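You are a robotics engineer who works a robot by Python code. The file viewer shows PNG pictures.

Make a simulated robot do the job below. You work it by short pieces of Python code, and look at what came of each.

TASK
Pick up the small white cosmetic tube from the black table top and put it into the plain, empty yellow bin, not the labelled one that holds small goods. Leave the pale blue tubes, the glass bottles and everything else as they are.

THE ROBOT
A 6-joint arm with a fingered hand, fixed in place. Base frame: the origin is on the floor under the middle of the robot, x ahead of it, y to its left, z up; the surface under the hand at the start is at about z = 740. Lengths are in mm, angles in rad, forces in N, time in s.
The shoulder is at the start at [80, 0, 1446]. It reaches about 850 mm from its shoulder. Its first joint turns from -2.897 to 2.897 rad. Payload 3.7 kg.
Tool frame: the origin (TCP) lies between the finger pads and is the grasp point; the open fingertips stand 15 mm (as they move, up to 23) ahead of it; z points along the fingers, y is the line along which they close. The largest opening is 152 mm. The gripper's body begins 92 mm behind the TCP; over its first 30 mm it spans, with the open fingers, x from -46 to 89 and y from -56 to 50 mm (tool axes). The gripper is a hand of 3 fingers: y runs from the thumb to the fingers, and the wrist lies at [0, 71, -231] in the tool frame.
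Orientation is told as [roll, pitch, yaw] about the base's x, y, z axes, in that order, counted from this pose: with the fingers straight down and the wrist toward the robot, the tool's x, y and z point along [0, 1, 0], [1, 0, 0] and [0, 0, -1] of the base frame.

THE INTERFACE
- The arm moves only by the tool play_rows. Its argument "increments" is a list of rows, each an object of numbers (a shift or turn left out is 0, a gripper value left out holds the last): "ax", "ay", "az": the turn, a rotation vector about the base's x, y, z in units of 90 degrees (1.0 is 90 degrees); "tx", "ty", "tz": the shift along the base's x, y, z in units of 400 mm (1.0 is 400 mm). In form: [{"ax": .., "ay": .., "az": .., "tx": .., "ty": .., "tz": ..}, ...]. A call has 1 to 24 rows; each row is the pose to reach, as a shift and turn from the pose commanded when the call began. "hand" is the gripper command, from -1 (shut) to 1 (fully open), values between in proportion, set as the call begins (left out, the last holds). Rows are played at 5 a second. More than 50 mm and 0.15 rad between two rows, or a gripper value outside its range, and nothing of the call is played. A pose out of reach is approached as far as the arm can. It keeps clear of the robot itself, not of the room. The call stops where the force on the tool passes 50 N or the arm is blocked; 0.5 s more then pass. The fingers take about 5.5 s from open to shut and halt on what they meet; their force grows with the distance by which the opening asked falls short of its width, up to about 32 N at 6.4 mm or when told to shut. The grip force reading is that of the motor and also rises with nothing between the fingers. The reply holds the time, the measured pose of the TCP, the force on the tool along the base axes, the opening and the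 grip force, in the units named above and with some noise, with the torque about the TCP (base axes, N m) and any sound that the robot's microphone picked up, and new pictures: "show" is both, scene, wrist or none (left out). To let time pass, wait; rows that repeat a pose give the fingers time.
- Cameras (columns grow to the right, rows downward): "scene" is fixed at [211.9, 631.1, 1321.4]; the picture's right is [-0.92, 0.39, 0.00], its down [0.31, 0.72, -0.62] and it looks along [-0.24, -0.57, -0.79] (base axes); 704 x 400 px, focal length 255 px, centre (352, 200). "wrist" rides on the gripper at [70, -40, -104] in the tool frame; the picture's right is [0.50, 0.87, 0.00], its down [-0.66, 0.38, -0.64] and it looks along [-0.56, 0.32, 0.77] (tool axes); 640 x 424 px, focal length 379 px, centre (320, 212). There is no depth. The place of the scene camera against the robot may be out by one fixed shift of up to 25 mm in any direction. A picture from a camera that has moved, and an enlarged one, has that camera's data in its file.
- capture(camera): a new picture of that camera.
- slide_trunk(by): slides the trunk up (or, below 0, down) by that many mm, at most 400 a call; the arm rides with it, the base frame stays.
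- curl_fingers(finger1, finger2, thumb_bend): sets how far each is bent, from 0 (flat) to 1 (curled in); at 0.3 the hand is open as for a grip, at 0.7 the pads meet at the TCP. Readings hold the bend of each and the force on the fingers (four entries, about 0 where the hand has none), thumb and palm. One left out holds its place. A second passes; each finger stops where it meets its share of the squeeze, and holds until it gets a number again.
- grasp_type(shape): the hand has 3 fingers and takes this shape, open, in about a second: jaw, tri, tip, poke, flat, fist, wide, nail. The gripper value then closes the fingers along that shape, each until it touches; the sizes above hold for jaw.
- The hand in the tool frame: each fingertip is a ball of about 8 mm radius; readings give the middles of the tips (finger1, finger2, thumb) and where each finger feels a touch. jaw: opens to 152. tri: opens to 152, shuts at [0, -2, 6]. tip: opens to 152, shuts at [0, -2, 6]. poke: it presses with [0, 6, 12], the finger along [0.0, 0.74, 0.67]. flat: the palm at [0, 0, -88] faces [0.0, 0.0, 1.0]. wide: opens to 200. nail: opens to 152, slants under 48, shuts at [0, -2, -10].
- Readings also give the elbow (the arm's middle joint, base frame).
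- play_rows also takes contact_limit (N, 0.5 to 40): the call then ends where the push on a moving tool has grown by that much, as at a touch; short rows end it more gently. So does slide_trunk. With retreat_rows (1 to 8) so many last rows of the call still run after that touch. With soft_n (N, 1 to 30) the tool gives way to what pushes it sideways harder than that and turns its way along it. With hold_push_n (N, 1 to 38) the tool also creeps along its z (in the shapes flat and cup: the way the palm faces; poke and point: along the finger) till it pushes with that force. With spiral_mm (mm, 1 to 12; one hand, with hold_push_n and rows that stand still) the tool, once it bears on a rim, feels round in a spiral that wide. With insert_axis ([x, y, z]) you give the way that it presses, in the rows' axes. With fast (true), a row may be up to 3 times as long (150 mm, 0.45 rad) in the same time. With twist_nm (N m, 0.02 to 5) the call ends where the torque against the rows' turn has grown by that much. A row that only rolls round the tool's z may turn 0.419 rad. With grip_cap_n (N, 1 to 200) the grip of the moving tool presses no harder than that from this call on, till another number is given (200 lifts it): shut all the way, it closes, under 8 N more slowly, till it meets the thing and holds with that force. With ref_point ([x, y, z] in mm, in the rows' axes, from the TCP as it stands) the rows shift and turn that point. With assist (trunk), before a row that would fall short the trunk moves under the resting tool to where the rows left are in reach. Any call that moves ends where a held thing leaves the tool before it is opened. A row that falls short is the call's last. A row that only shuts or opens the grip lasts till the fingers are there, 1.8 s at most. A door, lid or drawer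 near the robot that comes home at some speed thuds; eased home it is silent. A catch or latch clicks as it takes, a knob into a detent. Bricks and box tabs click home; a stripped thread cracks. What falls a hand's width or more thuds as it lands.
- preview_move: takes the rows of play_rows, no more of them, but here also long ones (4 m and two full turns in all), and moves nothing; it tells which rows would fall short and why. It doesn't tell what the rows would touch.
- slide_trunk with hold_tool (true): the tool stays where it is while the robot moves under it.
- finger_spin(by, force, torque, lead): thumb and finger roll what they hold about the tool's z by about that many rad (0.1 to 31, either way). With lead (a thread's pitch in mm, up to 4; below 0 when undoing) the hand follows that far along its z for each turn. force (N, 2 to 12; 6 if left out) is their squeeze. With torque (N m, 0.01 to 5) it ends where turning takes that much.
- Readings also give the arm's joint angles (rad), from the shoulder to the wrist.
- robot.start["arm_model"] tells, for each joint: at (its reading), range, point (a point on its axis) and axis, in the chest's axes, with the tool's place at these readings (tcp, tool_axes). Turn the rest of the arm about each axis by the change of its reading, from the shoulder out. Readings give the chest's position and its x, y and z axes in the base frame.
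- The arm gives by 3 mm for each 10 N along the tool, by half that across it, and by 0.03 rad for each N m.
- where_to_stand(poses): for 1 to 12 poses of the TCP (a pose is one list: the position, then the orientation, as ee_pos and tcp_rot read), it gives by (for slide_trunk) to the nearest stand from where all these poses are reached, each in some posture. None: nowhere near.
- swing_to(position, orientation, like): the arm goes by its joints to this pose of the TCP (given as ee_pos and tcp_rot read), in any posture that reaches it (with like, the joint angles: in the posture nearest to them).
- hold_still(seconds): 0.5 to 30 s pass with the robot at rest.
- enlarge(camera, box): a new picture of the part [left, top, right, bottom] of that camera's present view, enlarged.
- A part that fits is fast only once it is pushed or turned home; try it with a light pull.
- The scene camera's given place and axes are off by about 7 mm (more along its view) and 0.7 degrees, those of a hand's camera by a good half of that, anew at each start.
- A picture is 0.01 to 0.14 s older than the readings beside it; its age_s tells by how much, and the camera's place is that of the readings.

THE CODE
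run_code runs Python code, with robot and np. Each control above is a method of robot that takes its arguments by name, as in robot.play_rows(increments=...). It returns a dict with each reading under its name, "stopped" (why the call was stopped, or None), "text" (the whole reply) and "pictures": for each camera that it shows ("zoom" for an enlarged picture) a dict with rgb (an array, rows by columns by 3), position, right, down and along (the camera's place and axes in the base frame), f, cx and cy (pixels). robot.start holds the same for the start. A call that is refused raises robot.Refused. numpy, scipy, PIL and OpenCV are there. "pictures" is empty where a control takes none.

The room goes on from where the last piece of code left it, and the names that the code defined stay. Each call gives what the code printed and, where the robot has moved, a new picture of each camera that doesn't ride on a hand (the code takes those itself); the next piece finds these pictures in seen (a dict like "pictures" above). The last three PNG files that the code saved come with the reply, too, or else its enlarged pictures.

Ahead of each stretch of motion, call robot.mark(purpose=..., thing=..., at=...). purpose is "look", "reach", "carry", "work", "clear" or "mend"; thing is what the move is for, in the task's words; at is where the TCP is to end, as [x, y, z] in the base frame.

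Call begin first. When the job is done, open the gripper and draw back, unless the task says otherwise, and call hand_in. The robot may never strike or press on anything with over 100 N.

Request:
begin()

```text
The code runs in /workdir/runs/start0.
t: 0.0
ee_pos: [69.5, 496.2, 1074.0]
tcp_rot: [0.002, 0.001, -0.002]
wrist_force: [0.3, 0.1, 0.1]
ft_torque: [0.0, 0.02, -0.01]
opening: 151.8
grip_force: 0.1
shape: jaw
bend: [0.3, 0.3, 0.3]
finger forces: [0.1, 0.0, 0.0, 0.0, 0.1, 0.0]
fingertips: [[73.1, 41.9, 6.5], [-72.8, 42.5, 6.0], [-0.7, -83.2, 6.6]]
joint angles: [-1.45, 0.719, 0.0, 1.339, 0.784, -2.011, 1.817]
elbow: [109.6, 248.5, 1213.3]
trunk travel left (down, up): [-807.0, 33.0]
chest position: [0.1, 0.5, 1445.4]
chest axes: [[1.0, 0.0004, 0.0], [-0.0004, 1.0, -0.0002], [0.0, 0.0002, 1.0]]
at 0 s; pictures: scene
```

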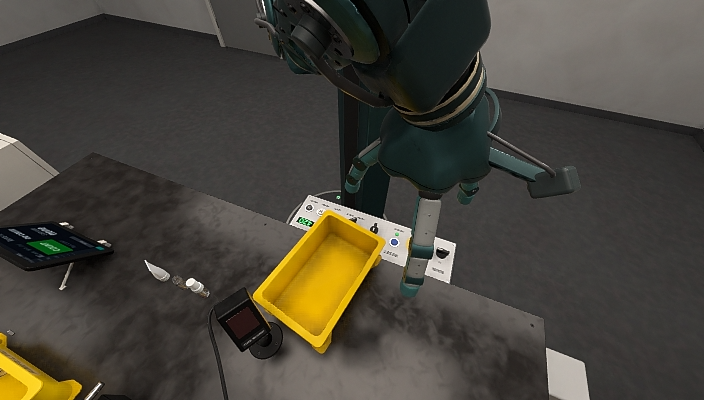

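```python
from PIL import Image
import json
print({k:v for k,v in robot.start.items() if k not in('pictures',)})
for k,p in robot.start['pictures'].items(): print(k,{a:b for a,b in p.items() if a!='rgb'})
def save(p,n,s=1):
    im=Image.fromarray(p['rgb'])
    if s!=1: im=im.resize((int(im.width*s),int(im.height*s)),Image.LANCZOS)
    im.save(n)
r=robot.capture(camera='wrist'); w0=r['pictures']['wrist']; save(w0,'w0.png',1.5)
print({a:b for a,b in w0.items() if a!='rgb'})
r=robot.capture(camera='scene'); s0=r['pictures']['scene']; save(s0,'s0.png',2)
r=robot.enlarge(camera='scene',box=[120,240,240,310]); z0=r['pictures']['zoom']; save(z0,'z0.png')
print({a:b for a,b in z0.items() if a!='rgb'},z0['rgb'].shape)
```

```text
{'stopped': None, 'text': 't: 0.0\nee_pos: [69.5, 496.2, 1074.0]\ntcp_rot: [0.002, 0.001, -0.002]\nwrist_force: [0.3, 0.1, 0.1]\nft_torque: [0.0, 0.02, -0.01]\nopening: 151.8\ngrip_force: 0.1\nshape: jaw\nbend: [0.3, 0.3, 0.3]\nfinger forces: [0.1, 0.0, 0.0, 0.0, 0.1, 0.0]\nfingertips: [[73.1, 41.9, 6.5], [-72.8, 42.5, 6.0], [-0.7, -83.2, 6.6]]\njoint angles: [-1.45, 0.719, 0.0, 1.339, 0.784, -2.011, 1.817]\nelbow: [109.6, 248.5, 1213.3]\ntrunk travel left (down, up): [-807.0, 33.0]\nchest position: [0.1, 0.5, 1445.4]\nchest axes: [[1.0, 0.0004, 0.0], [-0.0004, 1.0, -0.0002], [0.0, 0.0002, 1.0]]', 't': 0.0, 'ee_pos': [69.5, 496.2, 1074.0], 'tcp_rot': [0.002, 0.001, -0.002], 'wrist_force': [0.3, 0.1, 0.1], 'ft_torque': [0.0, 0.02, -0.01], 'opening': 151.8, 'grip_force': 0.1, 'shape': 'jaw', 'bend': [0.3, 0.3, 0.3], 'finger forces': [0.1, 0.0, 0.0, 0.0, 0.1, 0.0], 'fingertips': [[73.1, 41.9, 6.5], [-72.8, 42.5, 6.0], [-0.7, -83.2, 6.6]], 'joint angles': [-1.45, 0.719, 0.0, 1.339, 0.784, -2.011, 1.817], 'elbow': [109.6, 248.5, 1213.3], 'trunk travel left (down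, up)': [-807.0, 33.0], 'chest position': [0.1, 0.5, 1445.4], 'chest axes': [[1.0, 0.0004, 0.0], [-0.0004, 1.0, -0.0002], [0.0, 0.0002, 1.0]], 'arm_model': {'at': [-1.44985, 0.71995, 0.0, 1.33814, 0.78348, -2.00992, 1.81619], 'range': [[-2.86234, 2.86234], [-1.15192, 2.16421], [0.0, 0.0], [0.03491, 2.56563], [-2.86234, 2.86234], [-2.00713, 0.95993], [-3.00197, 3.00197]], 'point': [[80.0, -0.3, 98.3], [80.0, -0.3, 0.1], [88.2, 66.8, -76.9], [110.4, 249.3, -233.4], [121.3, 339.1, -225.2], [140.2, 495.2, -141.8], [95.2, 495.3, -195.4]], 'axis': [[0.0, 0.0002, -1.0], [0.9927, -0.1206, -0.0001], [0.0, 0.0, 0.0], [0.9927, -0.1206, -0.0001], [0.1066, 0.8771, 0.4683], [0.7432, 0.2426, -0.6236], [-0.6432, 0.0022, -0.7657]], 'slides': [False, False, False, False, False, False, False], 'tcp': [69.4, 495.6, -372.4], 'tool_axes': [[0.0017, 1.0, 0.0014], [1.0, -0.0017, -0.0006], [-0.0006, 0.0014, -1.0]]}}
scene {'position': array([ 211.9,  631.1, 1321.4]), 'right': array([-0.9196,  0.3927,  0.    ]), 'down': array([ 0.3084,  0.7221, -0.6192]), 'along': array([-0.2432, -0.5694, -0.7852]), 'f': 254.8, 'cx': 352.0, 'cy': 200.0, 'age_s': 0.119}
wrist {'position': array([  30.2,  564.4, 1177.1]), 'right': array([ 0.8665,  0.4993, -0.0015]), 'down': array([ 0.3834, -0.6632,  0.6428]), 'along': array([ 0.3199, -0.5574, -0.7661]), 'f': 379.3, 'cx': 320.0, 'cy': 212.0, 'age_s': 0.025}
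{'position': array([  30.2,  564.4, 1177.1]), 'right': array([ 0.8665,  0.4993, -0.0015]), 'down': array([ 0.3834, -0.6632,  0.6428]), 'along': array([ 0.3199, -0.5574, -0.7661]), 'f': 379.3, 'cx': 320.0, 'cy': 212.0, 'age_s': 0.025}
{'position': array([ 211.9,  631.1, 1321.4]), 'right': array([-0.9196,  0.3927,  0.    ]), 'down': array([ 0.3084,  0.7221, -0.6192]), 'along': array([-0.2432, -0.5694, -0.7852]), 'f': 1455.9, 'cx': 1334.9, 'cy': -228.6, 'age_s': 0.119} (400, 704, 3)
at 0 s; pictures: w0.png, s0.png, z0.png
```

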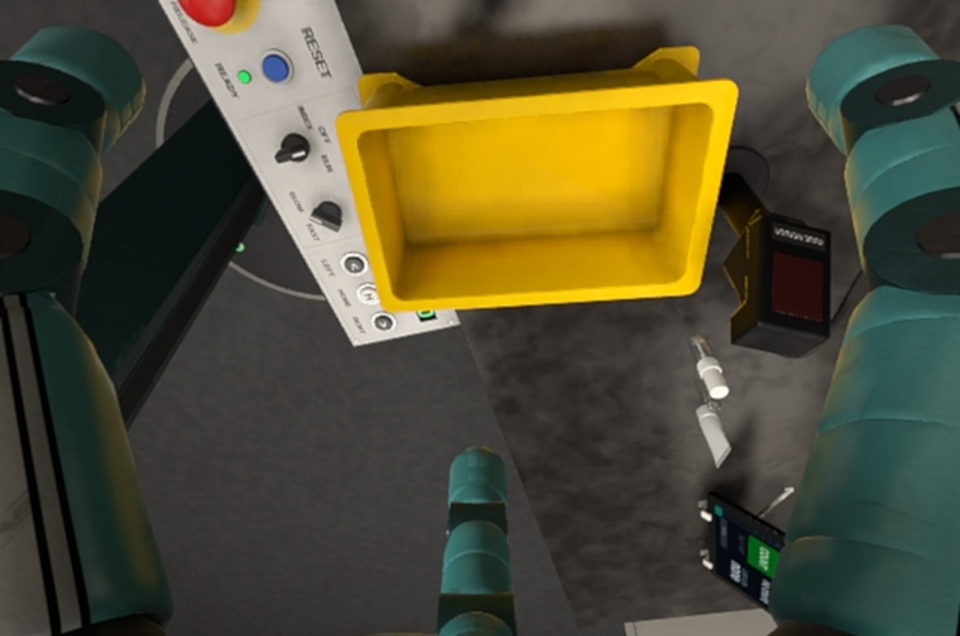

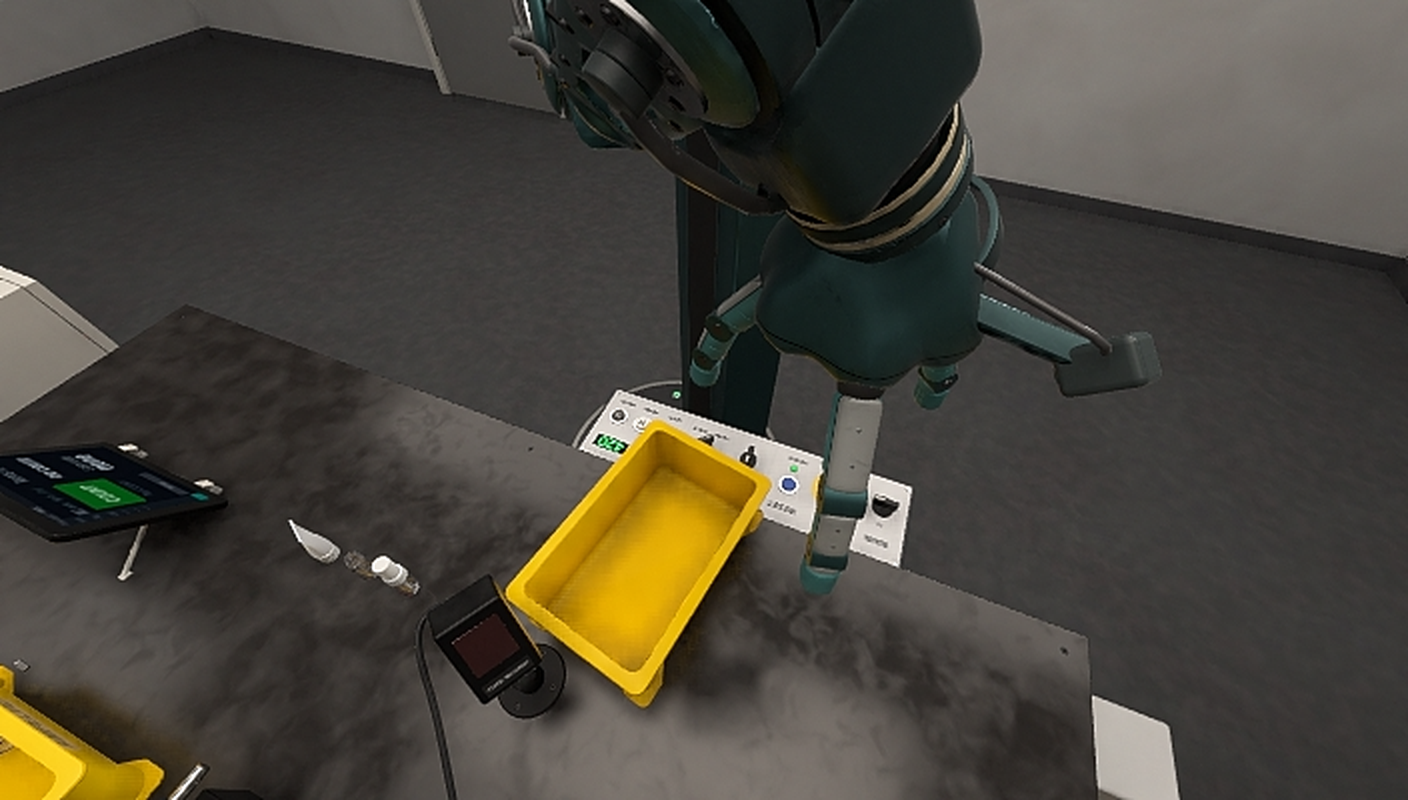

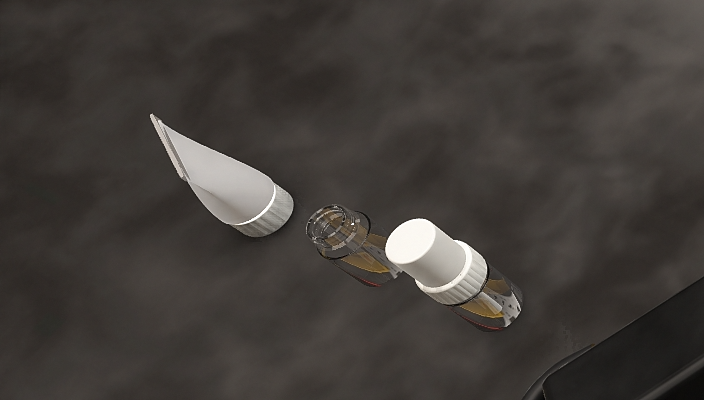

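```python
r=robot.enlarge(camera='wrist',box=[400,215,550,315]); z1=r['pictures']['zoom']; save(z1,'z1.png',1.5)
print({a:b for a,b in z1.items() if a!='rgb'},z1['rgb'].shape)
r=robot.enlarge(camera='scene',box=[0,280,211,400]); z2=r['pictures']['zoom']; save(z2,'z2.png',1.5)
r=robot.enlarge(camera='scene',box=[0,190,211,310]); z3=r['pictures']['zoom']; save(z3,'z3.png',1.5)
```

```text
{'position': array([  30.2,  564.4, 1177.1]), 'right': array([ 0.8665,  0.4993, -0.0015]), 'down': array([ 0.3834, -0.6632,  0.6428]), 'along': array([ 0.3199, -0.5574, -0.7661]), 'f': 1608.3, 'cx': -337.2, 'cy': -12.7, 'age_s': 0.025} (424, 640, 3)
at 0 s; pictures: z1.png, z2.png, z3.png
```

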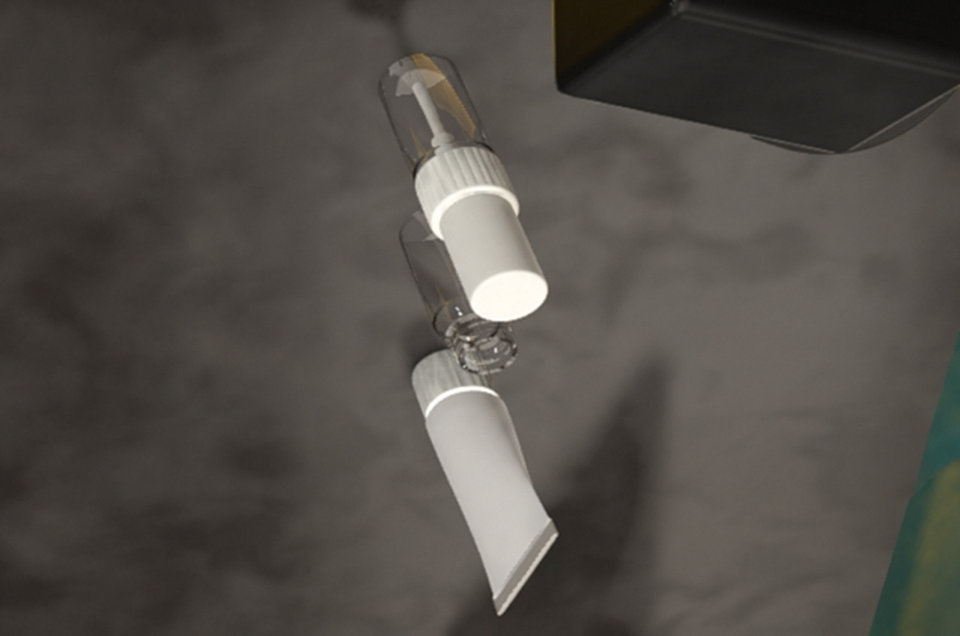

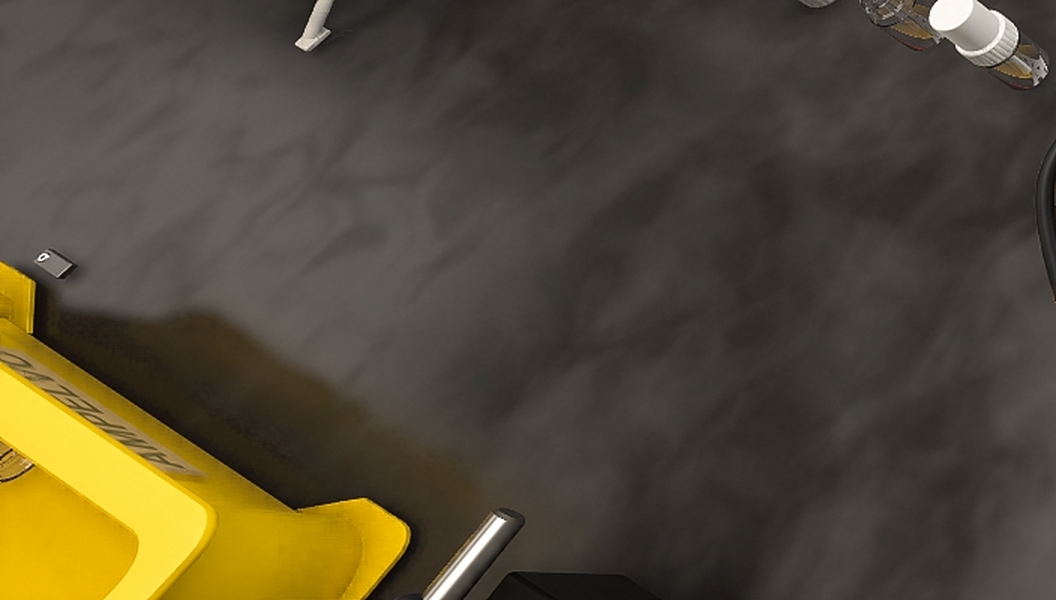

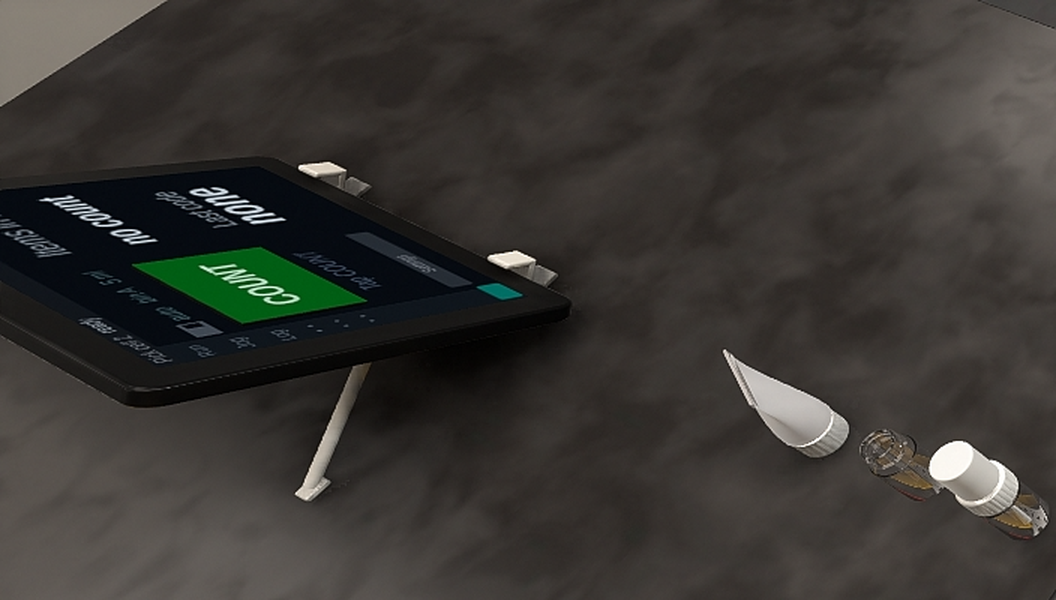

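```python
def ray(p,u,v,s=1):
    u=u/s; v=v/s
    d=np.array(p['along'])+np.array(p['right'])*(u-p['cx'])/p['f']+np.array(p['down'])*(v-p['cy'])/p['f']
    return np.array(p['position'],float),d/np.linalg.norm(d)
def onz(p,u,v,z,s=1):
    o,d=ray(p,u,v,s); return o+d*(z-o[2])/d[2]
def tri(*rs):
    A=np.zeros((3,3));b=np.zeros(3)
    for o,d in rs:
        M=np.eye(3)-np.outer(d,d);A+=M;b+=M@o
    x=np.linalg.solve(A,b)
    return x.round(1),[round(float(np.linalg.norm(np.cross(x-o,d))),1) for o,d in rs]
def proj(p,X,s=1):
    d=np.array(X,float)-p['position']
    z=d@p['along']
    return np.array([p['cx']+p['f']*(d@p['right'])/z,p['cy']+p['f']*(d@p['down'])/z])*s
print('crimp a',tri(ray(z0,152,115),ray(z1,499,614,1.5)))
print('crimp b',tri(ray(z0,186,180),ray(z1,557,533,1.5)))
print('dropper top',tri(ray(z0,410,241),ray(z1,509,295,1.5)))
print('open bottle top',tri(ray(z0,329,227),ray(z1,487,350,1.5)))
for z in (740,):
    print('tube base',onz(z0,268,212,z),onz(z1,447,375,z,1.5))
    print('dropper base',onz(z0,492,303,z),onz(z1,417,82,z,1.5))
# bin rim corners
for n,a,b in [('A',(655,420),(388,311)),('B',(771,480),(337,113)),('C',(644,697),(738,80)),('D',(505,596),(697,295))]:
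    print(n,tri(ray(s0,*a,2),ray(w0,*b,1.5)))
print('reset',tri(ray(s0,789,484,2),ray(w0,274,68,1.5)))
print('tablet corner',tri(ray(z3,570,303,1.5),ray(w0,709,492,1.5)))
print('tablet foot',tri(ray(z3,312,490,1.5),ray(w0,790,491,1.5)))
r=robot.enlarge(camera='scene',box=[180,270,356,370]); z4=r['pictures']['zoom']; save(z4,'z4.png',1.5)
r=robot.enlarge(camera='wrist',box=[400,85,640,244]); z5=r['pictures']['zoom']; save(z5,'z5.png',1.5)
r=robot.enlarge(camera='scene',box=[200,195,490,360]); z6=r['pictures']['zoom']; save(z6,'z6.png',1.5)
```

```text
crimp a (array([544.1, 218.8, 784.4]), [1.4, 1.4])
crimp b (array([529.8, 253.9, 785.3]), [0.9, 0.9])
dropper top (array([450.9, 314.6, 786.4]), [1.5, 1.5])
open bottle top (array([493.9, 277.4, 756. ]), [1.1, 1.1])
tube base [525.15454361 249.32674817 740.        ] [508.95081216 254.90258925 740.        ]
dropper base [442.90639293 324.62122309 740.        ] [424.55625027 331.48293725 740.        ]
A (array([117.9, 249.9, 789.6]), [0.8, 0.8])
B (array([ 15.6, 381.7, 772.1]), [2.2, 2.2])
C (array([232. , 543.7, 799.5]), [1.3, 1.3])
D (array([331.3, 403.8, 800.9]), [0.8, 0.8])
reset (array([-52.5, 336.7, 642.8]), [0.1, 0.1])
tablet corner (array([654.3, 116.8, 726.3]), [3.9, 3.9])
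tablet foot (array([757.4, 172.9, 720.7]), [2.0, 2.0])
at 0 s; pictures: z4.png, z5.png, z6.png
```

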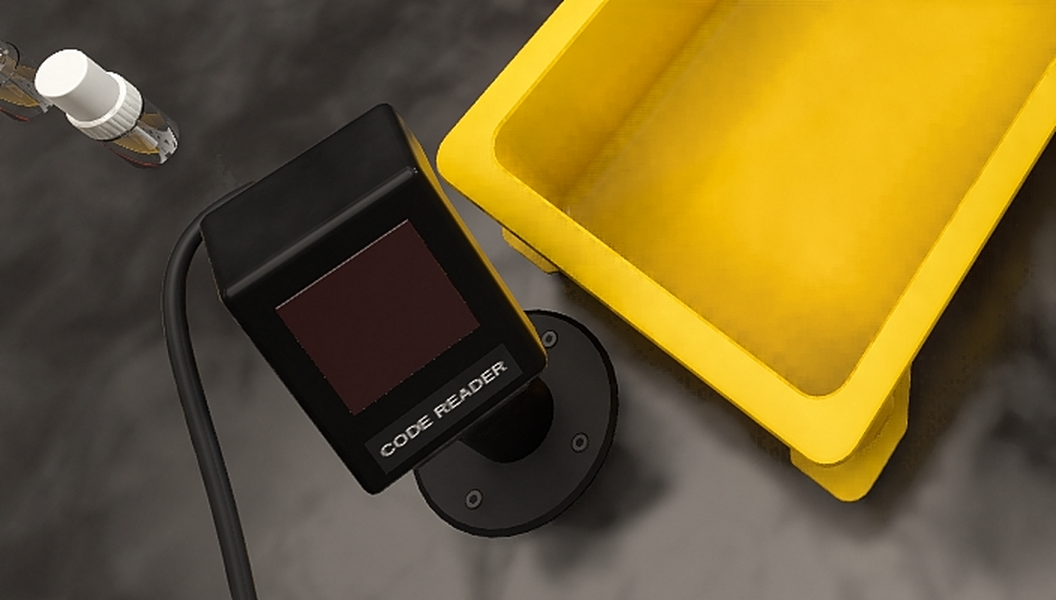

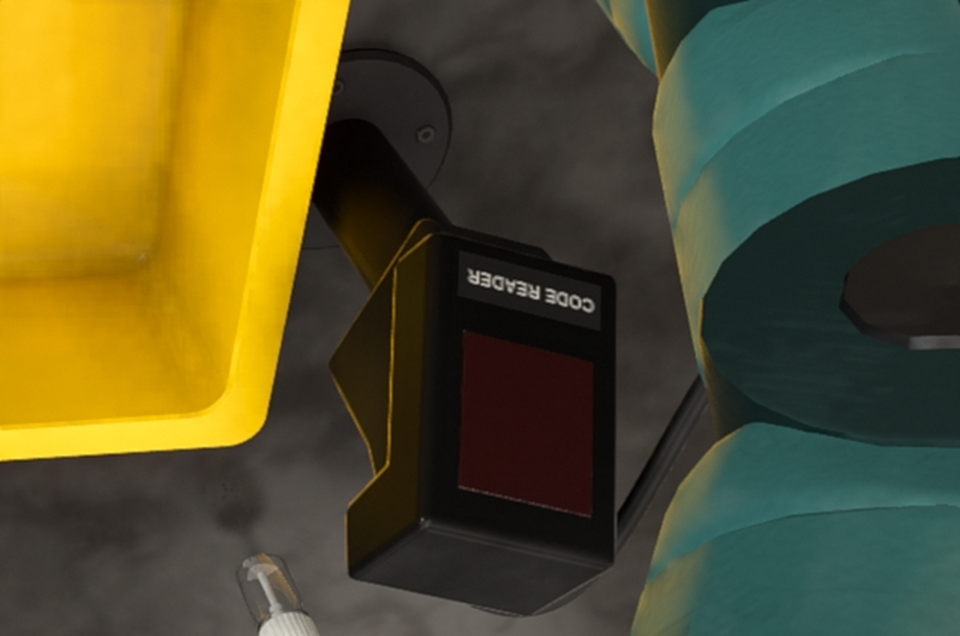

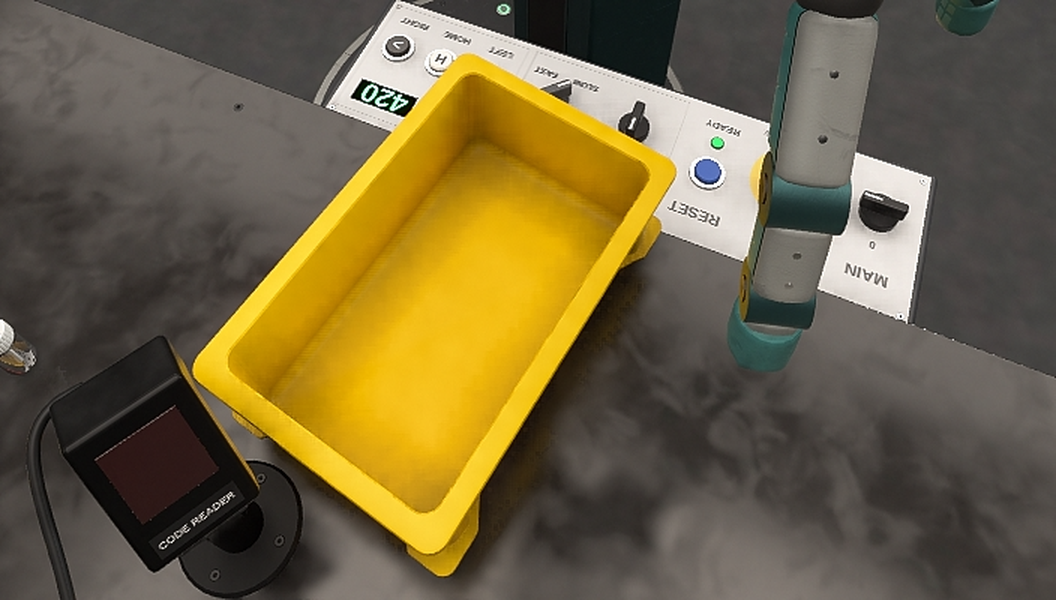

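```python
from scipy.spatial.transform import Rotation as Rot
from PIL import ImageDraw
R0=np.array([[0,1,0],[1,0,0],[0,0,-1]],float).T
def Rtool(rpy): return Rot.from_euler('xyz',rpy).as_matrix()@R0
def tips(r): return [np.array(r['ee_pos'])+Rtool(r['tcp_rot'])@np.array(t) for t in r['fingertips']]
T=tips(robot.start)
ims=[];zt=[]
for t in T:
    uv=proj(s0,t); print(t.round(1),uv.round(1))
    r=robot.enlarge(camera='scene',box=[int(uv[0]-59),int(uv[1]-33),int(uv[0]+59),int(uv[1]+34)]); z=r['pictures']['zoom']; zt.append(z)
    im=Image.fromarray(z['rgb']); d=ImageDraw.Draw(im); u=proj(z,t); rad=8*z['f']/((t-z['position'])@z['along'])
    d.ellipse([u[0]-rad,u[1]-rad,u[0]+rad,u[1]+rad],outline='red'); print(u,rad)
    ims.append(im)
for i,im in enumerate(ims): im.save(f't{i}.png')
for t in T: print(proj(w0,t,1.5))
```

```text
[ 111.5  569.2 1067.6] [418.9 280.2]
[357.36840965 198.28344973] 46.96478991563566
[ 111.8  423.3 1067.8] [359.8 182.2]
[356.52340714 198.24905067] 35.580967650185954
[ -13.7  495.7 1067.5] [470.6 192.2]
[355.7646844  198.19276198] 36.698052480971945
[867.68724343  92.99236261]
[481.4322743  482.85693373]
[100.51261206  98.69063949]
at 0 s; pictures: t0.png, t1.png, t2.png
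```

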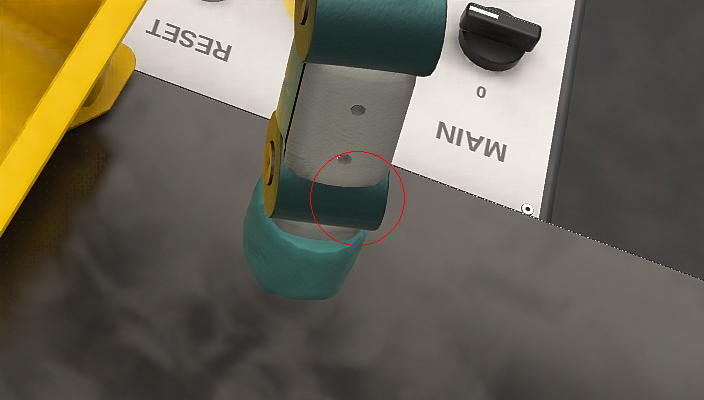

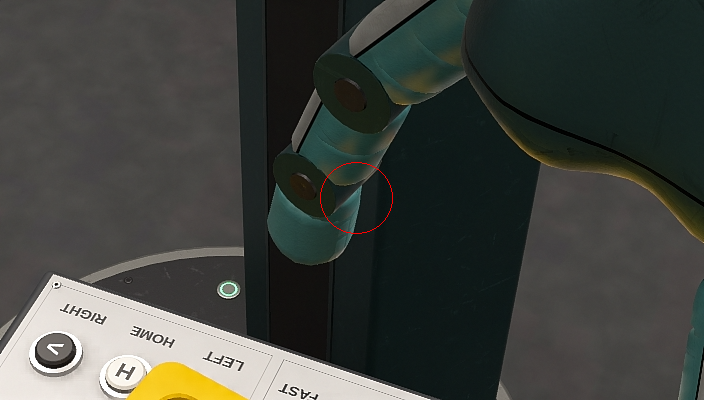

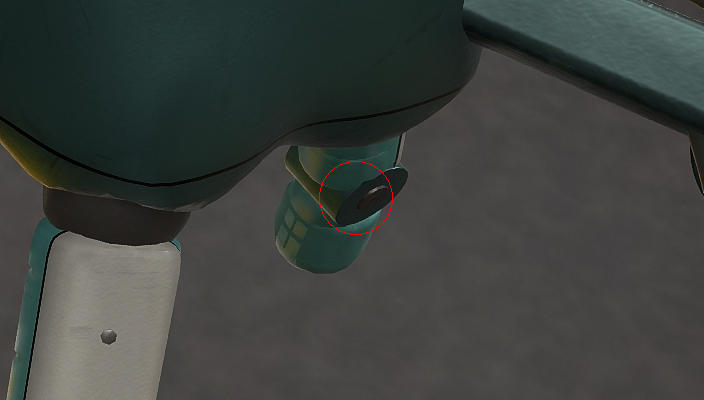

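```python
from scipy.optimize import least_squares
def adj(p,dp,dr):
    R=Rot.from_rotvec(dr).as_matrix(); q=dict(p)
    q['position']=np.array(p['position'])+dp
    for k in('right','down','along'): q[k]=R@np.array(p[k])
    return q
pairs={'crimpa':((z0,152,115,1),(z1,499,614,1.5)),'crimpb':((z0,186,180,1),(z1,557,533,1.5)),
'drop':((z0,410,241,1),(z1,509,295,1.5)),'open':((z0,329,227,1),(z1,487,350,1.5)),
'win1':((z4,408,220,1.5),(z5,458,487,1.5)),'win2':((z4,275,309,1.5),(z5,592,517,1.5)),
'win3':((z4,354,415,1.5),(z5,594,363,1.5)),'win4':((z4,480,326,1.5),(z5,463,329,1.5)),
'screw1':((z4,474,498,1.5),(z5,425,134,1.5)),'screw2':((z4,580,442,1.5),(z5,337,87,1.5)),
'reset':((z6,707,171,1.5),(w0,274,68,1.5)),'ready':((z6,717,143,1.5),(w0,244,77,1.5)),
'right':((z6,398,45,1.5),(w0,383,323,1.5)),'baseled':((z6,503,9,1.5),(w0,240,247,1.5)),
'foot':((z3,312,490,1.5),(w0,790,491,1.5))}
tobs=[(303,250),(310,228),(317,236)]
def res(x,zt_sig=6):
    out=[]
    for t,z,o in zip(T,zt,tobs):
        oo,d=ray(adj(z,x[:3],x[3:6]),*o); out+=list(np.cross(t-oo,d)/1.5)
    for n,(a,b) in pairs.items():
        r1=ray(adj(a[0],x[:3],x[3:6]),*a[1:]); r2=ray(adj(b[0],x[6:9],x[9:12]),*b[1:])
        nn=np.cross(r1[1],r2[1]); nn/=np.linalg.norm(nn)
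        out.append((r1[0]-r2[0])@nn/(3 if n in('baseled','foot') else 1))
    out+=list(x[:3]/14)+list(x[3:6]/0.008)+list(x[6:9]/2.5)+list(x[9:12]/0.005)
    return np.array(out)
sol=least_squares(res,np.zeros(12),x_scale=[1]*3+[.001]*3+[1]*3+[.001]*3); X=sol.x; print(X.round(4),res(X).round(1))
def S(p): return adj(p,X[:3],X[3:6])
def W(p): return adj(p,X[6:9],X[9:12])
for n,(a,b) in pairs.items(): print(n,tri(ray(S(a[0]),*a[1:]),ray(W(b[0]),*b[1:])))
for n,a,b in [('A',(462,52),(388,311)),('B',(679,168),(335,112)),('C',(436,558),(739,80)),('D',(191,370),(698,296))]:
    print(n,tri(ray(S(z6),*a,1.5),ray(W(w0),*b,1.5)))
print('tube base',tri(ray(S(z0),268,212),ray(W(z1),447,375,1.5)))
print('dropper base',tri(ray(S(z0),492,303),ray(W(z1),417,82,1.5)))
```

```text
[-1.23609e+01 -3.11030e+00  2.33440e+00  2.90000e-03  2.70000e-03
  5.00000e-03  8.35500e-01 -2.15380e+00  9.64000e-02 -2.20000e-03
 -8.00000e-04 -2.70000e-03] [ 0.4  0.3 -0.2 -0.2 -0.2  0.2  0.3 -0.  -0.2  0.3 -0.8  0.6 -0.5 -0.2
  0.2  0.2  0.1  0.3  0.5 -0.1 -0.4  0.4 -0.1 -0.3 -0.9 -0.2  0.2  0.4
  0.3  0.6  0.3 -0.9  0.  -0.4 -0.2 -0.5]
crimpa (array([521.6, 230.9, 802.5]), [0.1, 0.1])
crimpb (array([507.5, 264.9, 803.7]), [0.4, 0.4])
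drop (array([430.3, 324.1, 806.5]), [0.3, 0.3])
open (array([471.9, 288.3, 776.8]), [0.3, 0.3])
win1 (array([305.9, 455.1, 896.5]), [0.1, 0.1])
win2 (array([340.7, 464.8, 897.3]), [0.1, 0.1])
win3 (array([334.7, 487.8, 865.2]), [0.1, 0.1])
win4 (array([300.2, 478.2, 863.4]), [0.1, 0.1])
screw1 (array([338.3, 490.2, 741.1]), [0.1, 0.1])
screw2 (array([302.3, 488. , 742.4]), [0.2, 0.2])
reset (array([-43.1, 357.8, 699.9]), [0.0, 0.0])
ready (array([-62.1, 339. , 699.8]), [0.2, 0.2])
right (array([139.1, 159.1, 707.3]), [0.2, 0.2])
baseled (array([ -75.7, -213.2,  223.9]), [0.1, 0.1])
foot (array([730.4, 184.6, 738.1]), [0.5, 0.5])
A (array([112. , 266.3, 817.5]), [1.1, 1.1])
B (array([ 16.4, 399.2, 814.1]), [0.4, 0.4])
C (array([221.9, 542.7, 821.1]), [0.1, 0.1])
D (array([313. , 410.9, 827. ]), [0.9, 0.9])
tube base (array([515.9, 246.2, 735.2]), [0.1, 0.1])
dropper base (array([433.9, 321. , 731.7]), [1.2, 1.2])
at 0 s; pictures: none, as the robot has not moved
```

```python
for yaw in (0.39,0.2,0,-0.4,0.39-2.094,0.39+2.094,0.39-np.pi):
    ps=[[515,247,880,0,0,yaw],[515,247,768,0,0,yaw],[515,247,940,0,0,yaw],[166,405,940,0,0,yaw],[166,405,772,0,0,yaw]]
    try:
        r=robot.where_to_stand(poses=ps); print(round(yaw,2),r['text'])
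        r=robot.where_to_stand(poses=ps[:3]); print('   tube only',r['text'])
    except Exception as e: print(yaw,e)
# tablet
a=onz(S(z3),570,303,752,1.5); b=onz(S(z3),272,157,752,1.5); print(a,b)
e=(b-a)/np.linalg.norm(b-a); o,d=ray(S(z3),128,395,1.5); t=((a-o)@e)/(d@e); print('tablet top corner',o+t*d)
for n,pa,pb in [('r1',(388,103),(348,577)),('r2',(200,222),(530,616)),('r3',(415,170),(425,523)),('r4',(222,297),(614,567))]:
    print(n,tri(ray(S(z4),*pa,1.5),ray(W(z5),*pb,1.5)))
```

```text
0.39 by: None
   tube only by: None
0.2 by: None
   tube only by: None
0 by: None
   tube only by: None
-0.4 by: None
   tube only by: None
-1.7 by: None
   tube only by: -200.0
2.48 by: None
   tube only by: -200.0
-2.75 by: -100.0
   tube only by: -100.0
[624.72999079 134.9166813  752.        ] [782.7817626  -24.09460354 752.        ]
tablet top corner [695.60519053 205.36420273 857.77038903]
r1 (array([306.7, 420. , 894.6]), [0.2, 0.2])
r2 (array([357.9, 433.3, 894.5]), [0.1, 0.1])
r3 (array([300.3, 446.2, 904.3]), [0.1, 0.1])
r4 (array([350.4, 459.3, 904.7]), [0.0, 0.0])
at 0 s; pictures: scene
```

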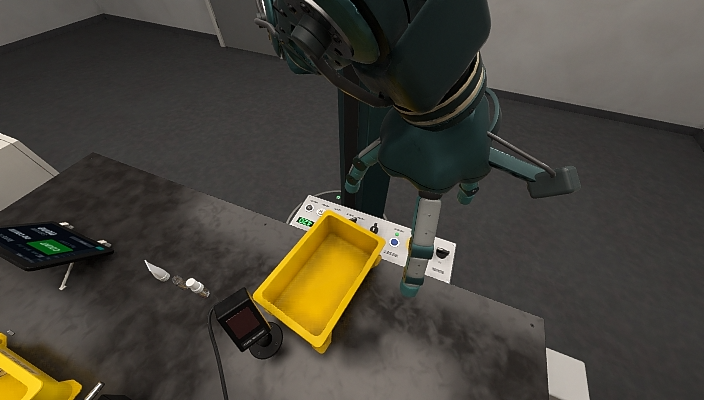

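```python
am=robot.start['arm_model']; q0=np.array(am['at']); rng=np.array(am['range']); P=np.array(am['point']); AX=np.array(am['axis'])
Rt0=np.array(am['tool_axes']).T; tcp0=np.array(am['tcp'])
idx=[0,1,3,4,5,6]
def fk(q,cz=1445.4):
    R=np.eye(3); t=np.zeros(3); pts=[]
    for i in range(7):
        pts.append(R@P[i]+t)
        if i==2: continue
        Ri=Rot.from_rotvec(AX[i]/np.linalg.norm(AX[i])*(q[i]-q0[i])).as_matrix()
        t=t+R@(P[i]-Ri@P[i]); R=R@Ri
    c=np.array([0.1,0.5,cz])
    return R@tcp0+t+c,R@Rt0,np.array(pts)+c
def ik(p,R,qi,cz):
    def f(x):
        q=np.zeros(7);q[idx]=x
        pp,RR,_=fk(q,cz); return np.r_[pp-p,300*Rot.from_matrix(RR@R.T).as_rotvec()]
    s=least_squares(f,np.clip(qi[idx],rng[idx,0]+1e-4,rng[idx,1]-1e-4),bounds=(rng[idx,0],rng[idx,1]),max_nfev=80)
    q=np.zeros(7);q[idx]=s.x
    return q,np.linalg.norm(s.fun)
np.set_printoptions(suppress=True,precision=3,linewidth=160)
rs=np.random.RandomState(0)
for dz in (-100,-200,-280):
  for yaw in (-2.75,-2.2,-1.7,-1.18,-0.66,0.39,1.44,1.96,2.48):
    sols=[]
    for k in range(6):
        qi=q0 if k==0 else np.array([-0.5,0.7,0,1.0,rs.uniform(-2.8,2.8),rs.uniform(-2,0.9),rs.uniform(-3,3)])
        q,e=ik(np.array([515,247,770.]),Rtool([0,0,yaw]),qi,1445.4+dz)
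        if e<1 and not any(np.abs(q-s).max()<.05 for s in sols): sols.append(q)
    print(dz,yaw,[s.round(2).tolist() for s in sols])
```

```text
-100 -2.75 [[-0.54, 0.42, 0.0, 1.11, -0.13, -0.84, -2.95]]
-100 -2.2 [[-0.45, 0.44, 0.0, 1.07, 0.39, -0.91, 2.5], [-0.45, 0.44, 0.0, 1.07, -2.75, 0.91, -0.64]]
-100 -1.7 [[-0.39, 0.54, 0.0, 0.89, 0.66, -1.13, 1.9]]
-100 -1.18 [[-0.37, 0.78, 0.0, 0.43, 0.73, -1.31, 1.32]]
-100 -0.66 []
-100 0.39 []
-100 1.44 []
-100 1.96 []
-100 2.48 [[-0.65, 0.63, 0.0, 0.73, -0.72, -1.25, -1.63]]
-200 -2.75 [[-0.54, 0.42, 0.0, 1.48, -0.1, -1.21, -3.0]]
-200 -2.2 [[-0.45, 0.44, 0.0, 1.45, 0.32, -1.27, 2.65]]
-200 -1.7 [[-0.39, 0.52, 0.0, 1.32, 0.59, -1.46, 2.14]]
-200 -1.18 [[-0.37, 0.64, 0.0, 1.09, 0.71, -1.71, 1.66]]
-200 -0.66 [[-0.39, 0.8, 0.0, 0.78, 0.63, -1.9, 1.17]]
-200 0.39 []
-200 1.44 [[-0.62, 0.89, 0.0, 0.59, -0.53, -1.95, -0.9]]
-200 1.96 [[-0.65, 0.71, 0.0, 0.95, -0.69, -1.81, -1.43]]
-200 2.48 [[-0.65, 0.57, 0.0, 1.22, -0.67, -1.58, -1.91]]
-280 -2.75 []
-280 -2.2 [[-0.45, 0.52, 0.0, 1.64, 0.31, -1.52, 2.74]]
-280 -1.7 [[-0.39, 0.58, 0.0, 1.51, 0.59, -1.68, 2.29]]
-280 -1.18 [[-0.37, 0.69, 0.0, 1.31, 0.75, -1.9, 1.84]]
-280 -0.66 []
-280 0.39 []
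-280 1.44 []
-280 1.96 []
-280 2.48 [[-0.65, 0.63, 0.0, 1.42, -0.69, -1.78, -2.07]]
at 0 s; pictures: none, as the robot has not moved
```

```python
print('tube scene',z0['rgb'][175:195,215:240].reshape(-1,3).mean(0),'dropper',z0['rgb'][255:270,435:450].reshape(-1,3).mean(0))
print('tube wrist',z1['rgb'][290:330,310:330].reshape(-1,3).mean(0),'dropper',z1['rgb'][145:170,315:335].reshape(-1,3).mean(0))
def row(dp,dr=(0,0,0)):
    return dict(tx=dp[0]/400,ty=dp[1]/400,tz=dp[2]/400,ax=dr[0]/(np.pi/2),ay=dr[1]/(np.pi/2),az=dr[2]/(np.pi/2))
def ease(n,a=0.25):
    t=np.linspace(0,1,2001); v=np.minimum(1,np.minimum(t/a,(1-t)/a)); s=np.cumsum(v); s/=s[-1]
    return np.interp(np.arange(1,n+1)/n,t,s)
cur=np.array([69.5,496.2,1074.]); goal=np.array([515,247,1000.]); YAW=-1.70
rows=[row((goal-cur)*s,(0,0,YAW*s)) for s in ease(18)]
q=q0.copy()
for s in ease(18):
    q,e=ik(cur+(goal-cur)*s,Rtool([0,0,YAW*s]),q,1445.4); print(q.round(2),round(e,1))
print(robot.preview_move(increments=rows)['text'])
for dz in(-100,-120):
  for yaw in(-0.44,-0.85,-1.2,-1.48,-1.7):
    for z in (960,900,775):
        qq,e=ik(np.array([166,405,z]),Rtool([0,0,yaw]),q,1445.4+dz); print(dz,yaw,z,qq.round(2),round(e,1))
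```

```text
tube scene [189.644 185.464 181.52 ] dropper [178.938 173.849 165.484]
tube wrist [195.261 191.206 185.613] dropper [190.294 185.658 175.376]
[-1.44  0.71  0.    1.35  0.78 -2.01  1.82] 1.7
[-1.42  0.69  0.    1.39  0.79 -2.01  1.85] 2.1
[-1.38  0.65  0.    1.45  0.79 -2.01  1.89] 2.2
[-1.32  0.6   0.    1.53  0.79 -2.01  1.94] 1.4
[-1.24  0.55  0.    1.61  0.79 -2.    1.98] 0.0
[-1.15  0.51  0.    1.67  0.78 -1.99  2.02] 0.0
[-1.06  0.47  0.    1.71  0.77 -1.97  2.05] 0.0
[-0.98  0.45  0.    1.73  0.76 -1.95  2.07] 0.0
[-0.89  0.43  0.    1.74  0.74 -1.92  2.09] 0.0
[-0.8   0.42  0.    1.73  0.72 -1.88  2.1 ] 0.0
[-0.72  0.42  0.    1.71  0.7  -1.84  2.12] 0.0
[-0.64  0.43  0.    1.67  0.68 -1.8   2.13] 0.0
[-0.57  0.45  0.    1.62  0.66 -1.74  2.14] 0.0
[-0.5   0.47  0.    1.55  0.64 -1.68  2.16] 0.0
[-0.45  0.5   0.    1.49  0.62 -1.62  2.18] 0.0
[-0.42  0.52  0.    1.45  0.6  -1.58  2.19] 0.0
[-0.4   0.53  0.    1.41  0.59 -1.55  2.2 ] 0.0
[-0.39  0.53  0.    1.4   0.59 -1.55  2.2 ] 0.0
every row is in reach
fingertips at the last pose, as now bent (base frame): [[582.0, 195.0, 994.0], [437.0, 214.0, 994.0], [526.0, 330.0, 994.0]]
-100 -0.44 960 [-1.19  0.43  0.    1.8   0.79 -2.01  2.08] 9.4
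-100 -0.44 900 [-1.19  0.37  0.    1.69  0.74 -1.9   1.94] 0.0
-100 -0.44 775 [-1.19  0.32  0.    1.28  0.7  -1.56  1.64] 0.0
-100 -0.85 960 [-1.21  0.38  0.    1.93  0.63 -1.86  2.39] 0.0
-100 -0.85 900 [-1.21  0.29  0.    1.81  0.61 -1.7   2.27] 0.0
-100 -0.85 775 [-1.21  0.23  0.    1.41  0.62 -1.32  2.  ] 0.0
-100 -1.2 960 [-1.25  0.33  0.    2.01  0.43 -1.75  2.66] 0.0
-100 -1.2 900 [-1.25  0.24  0.    1.88  0.42 -1.55  2.57] 0.0
-100 -1.2 775 [-1.25  0.17  0.    1.5   0.47 -1.14  2.37] 0.0
-100 -1.48 960 [-1.3   0.31  0.    2.05  0.23 -1.69  2.89] 0.0
-100 -1.48 900 [-1.3   0.22  0.    1.92  0.23 -1.48  2.84] 0.0
-100 -1.48 775 [-1.3   0.14  0.    1.54  0.27 -1.03  2.72] 0.0
-100 -1.7 960 [-1.31  0.29  0.    2.06  0.11 -1.66  3.  ] 19.7
-100 -1.7 900 [-1.31  0.2   0.    1.93  0.11 -1.44  3.  ] 13.7
-100 -1.7 775 [-1.33  0.13  0.    1.55  0.09 -0.99  3.  ] 3.9
-120 -0.44 960 [-1.2   0.45  0.    1.82  0.81 -2.01  2.12] 21.4
-120 -0.44 900 [-1.19  0.39  0.    1.73  0.76 -1.95  1.99] 0.0
-120 -0.44 775 [-1.19  0.32  0.    1.36  0.7  -1.62  1.69] 0.0
-120 -0.85 960 [-1.21  0.41  0.    1.96  0.65 -1.92  2.43] 0.0
-120 -0.85 900 [-1.21  0.32  0.    1.85  0.61 -1.75  2.31] 0.0
-120 -0.85 775 [-1.21  0.23  0.    1.49  0.62 -1.39  2.05] 0.0
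-120 -1.2 960 [-1.25  0.37  0.    2.04  0.43 -1.81  2.69] 0.0
-120 -1.2 900 [-1.25  0.27  0.    1.93  0.42 -1.62  2.6 ] 0.0
-120 -1.2 775 [-1.25  0.17  0.    1.57  0.45 -1.21  2.41] 0.0
-120 -1.48 960 [-1.3   0.35  0.    2.08  0.23 -1.75  2.9 ] 0.0
-120 -1.48 900 [-1.3   0.24  0.    1.97  0.23 -1.55  2.85] 0.0
-120 -1.48 775 [-1.3   0.14  0.    1.61  0.26 -1.1   2.74] 0.0
-120 -1.7 960 [-1.31  0.33  0.    2.09  0.1  -1.73  3.  ] 21.8
-120 -1.7 900 [-1.31  0.23  0.    1.98  0.11 -1.51  3.  ] 15.6
-120 -1.7 775 [-1.33  0.13  0.    1.62  0.1  -1.06  3.  ] 5.3
at 0 s; pictures: scene
```

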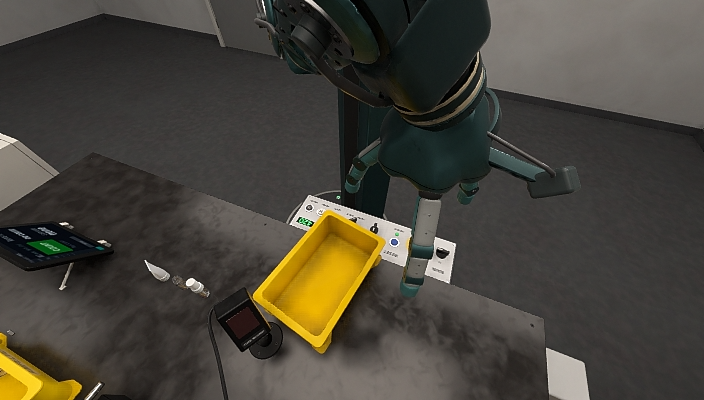

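```python
robot.mark(purpose='reach',thing='small white cosmetic tube',at=[515,247,772])
r=robot.play_rows(increments=rows,hand=-0.25,show='wrist'); print(r['text']); w1=r['pictures']['wrist']; save(w1,'w1.png',1.5)
if not r['stopped']:
    r=robot.slide_trunk(by=-130); print(r['text']); last=r
    w2=robot.capture(camera='wrist')['pictures']['wrist']; save(w2,'w2.png',1.5)
    print(proj(W(w2),[515,247,770]))
```

```text
t: 4.0
ee_pos: [516.1, 245.7, 999.0]
tcp_rot: [-0.003, -0.004, -1.699]
wrist_force: [-0.4, 0.6, 0.0]
ft_torque: [-0.01, -0.02, 0.01]
opening: 56.7
grip_force: 0.1
shape: jaw
bend: [0.55, 0.55, 0.55]
finger forces: [0.0, 0.0, 0.0, 0.0, 0.1, 0.0]
fingertips: [[32.2, 18.2, 6.4], [-31.4, 17.9, 6.4], [0.3, -37.5, 5.9]]
joint angles: [-0.391, 0.536, 0.0, 1.391, 0.592, -1.543, 2.19]
elbow: [269.7, 79.8, 1171.5]
joints allow a turn about the tool's z of: [0.698, -1.047]
trunk travel left (down, up): [-807.0, 33.0]
chest position: [0.3, 0.3, 1445.4]
chest axes: [[1.0, 0.0, -0.0001], [0.0, 1.0, 0.0], [0.0001, 0.0, 1.0]]
t: 6.0
ee_pos: [514.7, 246.0, 870.3]
tcp_rot: [0.001, -0.002, -1.696]
wrist_force: [-0.7, 0.3, -0.5]
ft_torque: [0.02, 0.02, 0.02]
opening: 56.7
grip_force: 0.0
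shape: jaw
bend: [0.55, 0.55, 0.55]
finger forces: [0.0, 0.1, 0.0, 0.0, 0.1, 0.0]
fingertips: [[32.2, 18.2, 6.4], [-31.4, 17.9, 6.4], [0.3, -37.5, 5.9]]
joint angles: [-0.393, 0.534, 0.0, 1.401, 0.592, -1.546, 2.194]
elbow: [267.0, 75.2, 1039.4]
trunk travel left (down, up): [-677.0, 163.0]
chest position: [-0.2, 0.7, 1315.2]
chest axes: [[1.0, 0.0, 0.0], [0.0, 1.0, -0.0001], [0.0, 0.0001, 1.0]]
[312.476  83.257]
at 6 s; pictures: scene, w1.png, w2.png
```

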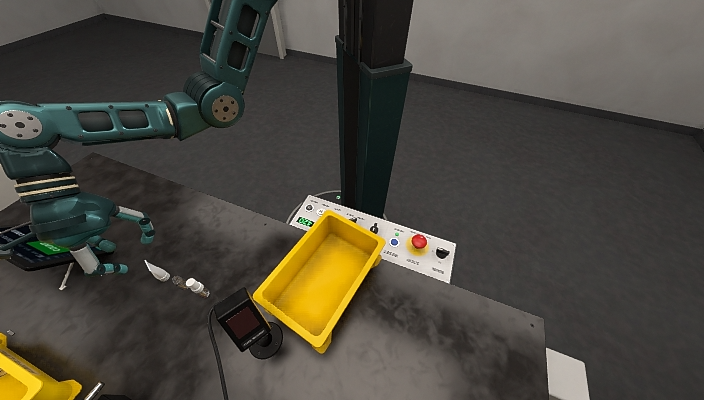

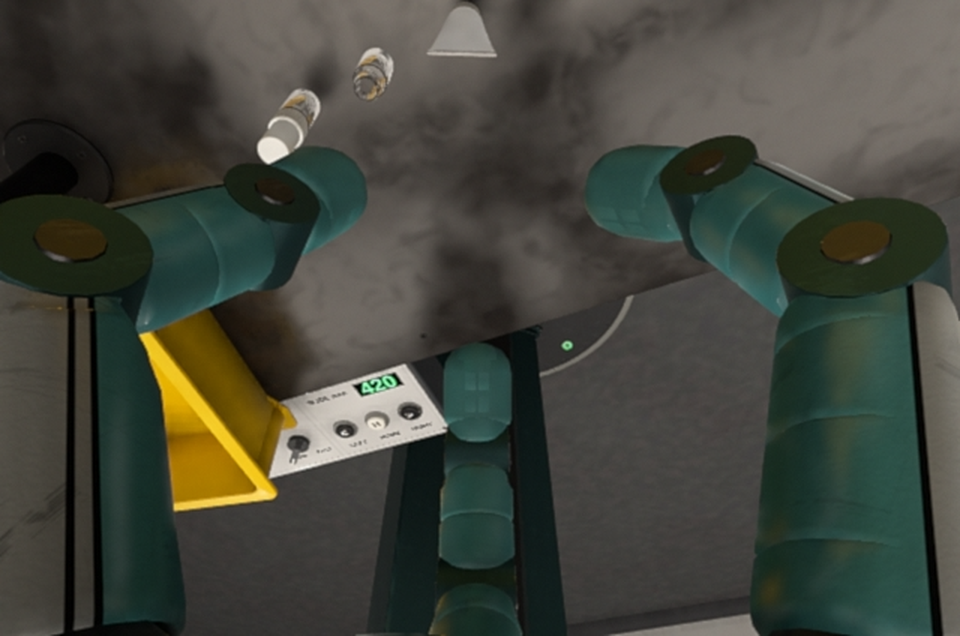

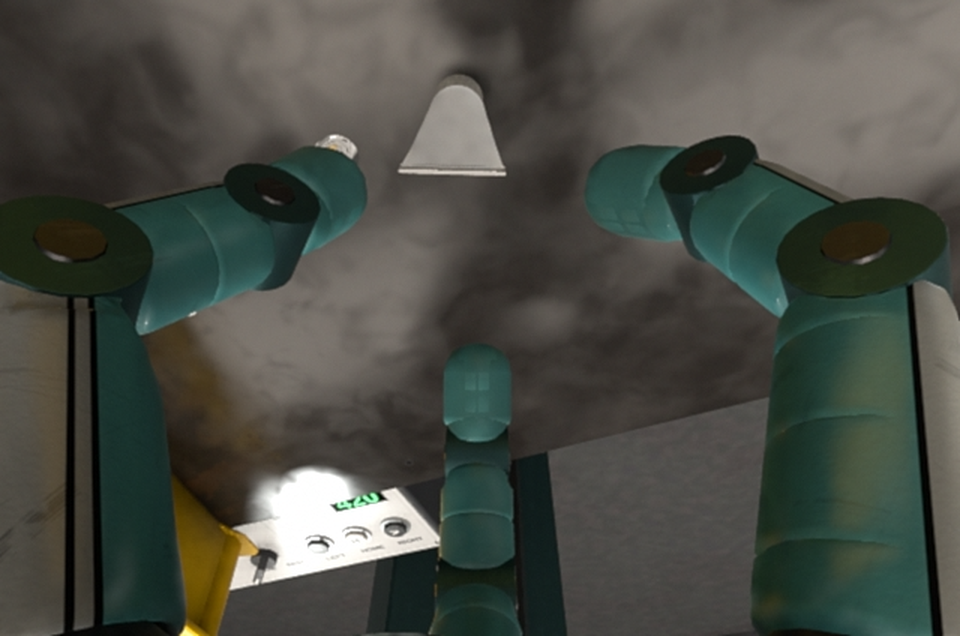

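```python
z7=robot.enlarge(camera='wrist',box=[200,20,400,153])['pictures']['zoom']; save(z7,'z7.png',1.5)
z8=robot.enlarge(camera='scene',box=[50,200,226,300])['pictures']['zoom']
T2=tips(last)
im=Image.fromarray(z8['rgb']).resize((1056,600),Image.LANCZOS); d=ImageDraw.Draw(im)
for t in T2:
    u=proj(S(z8),t,1.5); rad=1.5*8*z8['f']/((t-z8['position'])@z8['along']); d.ellipse([u[0]-rad,u[1]-rad,u[0]+rad,u[1]+rad],outline='red'); print(t,u)
im.save('z8.png')
im=Image.fromarray(w2['rgb']).resize((960,636),Image.LANCZOS); d=ImageDraw.Draw(im)
for t in T2:
    u=proj(w2,t,1.5); rad=1.5*8*w2['f']/((t-w2['position'])@w2['along']); d.ellipse([u[0]-rad,u[1]-rad,u[0]+rad,u[1]+rad],outline='red'); print(u)
im.save('w2m.png')
```

```text
[544.38  223.908 863.969] [377.344 287.731]
[481.315 232.148 863.904] [587.752 243.16 ]
[519.685 283.156 864.325] [439.539 416.953]
[623.832 209.392]
[477.305 383.769]
[328.157 209.623]
at 6 s; pictures: z7.png, z8.png, w2m.png
```

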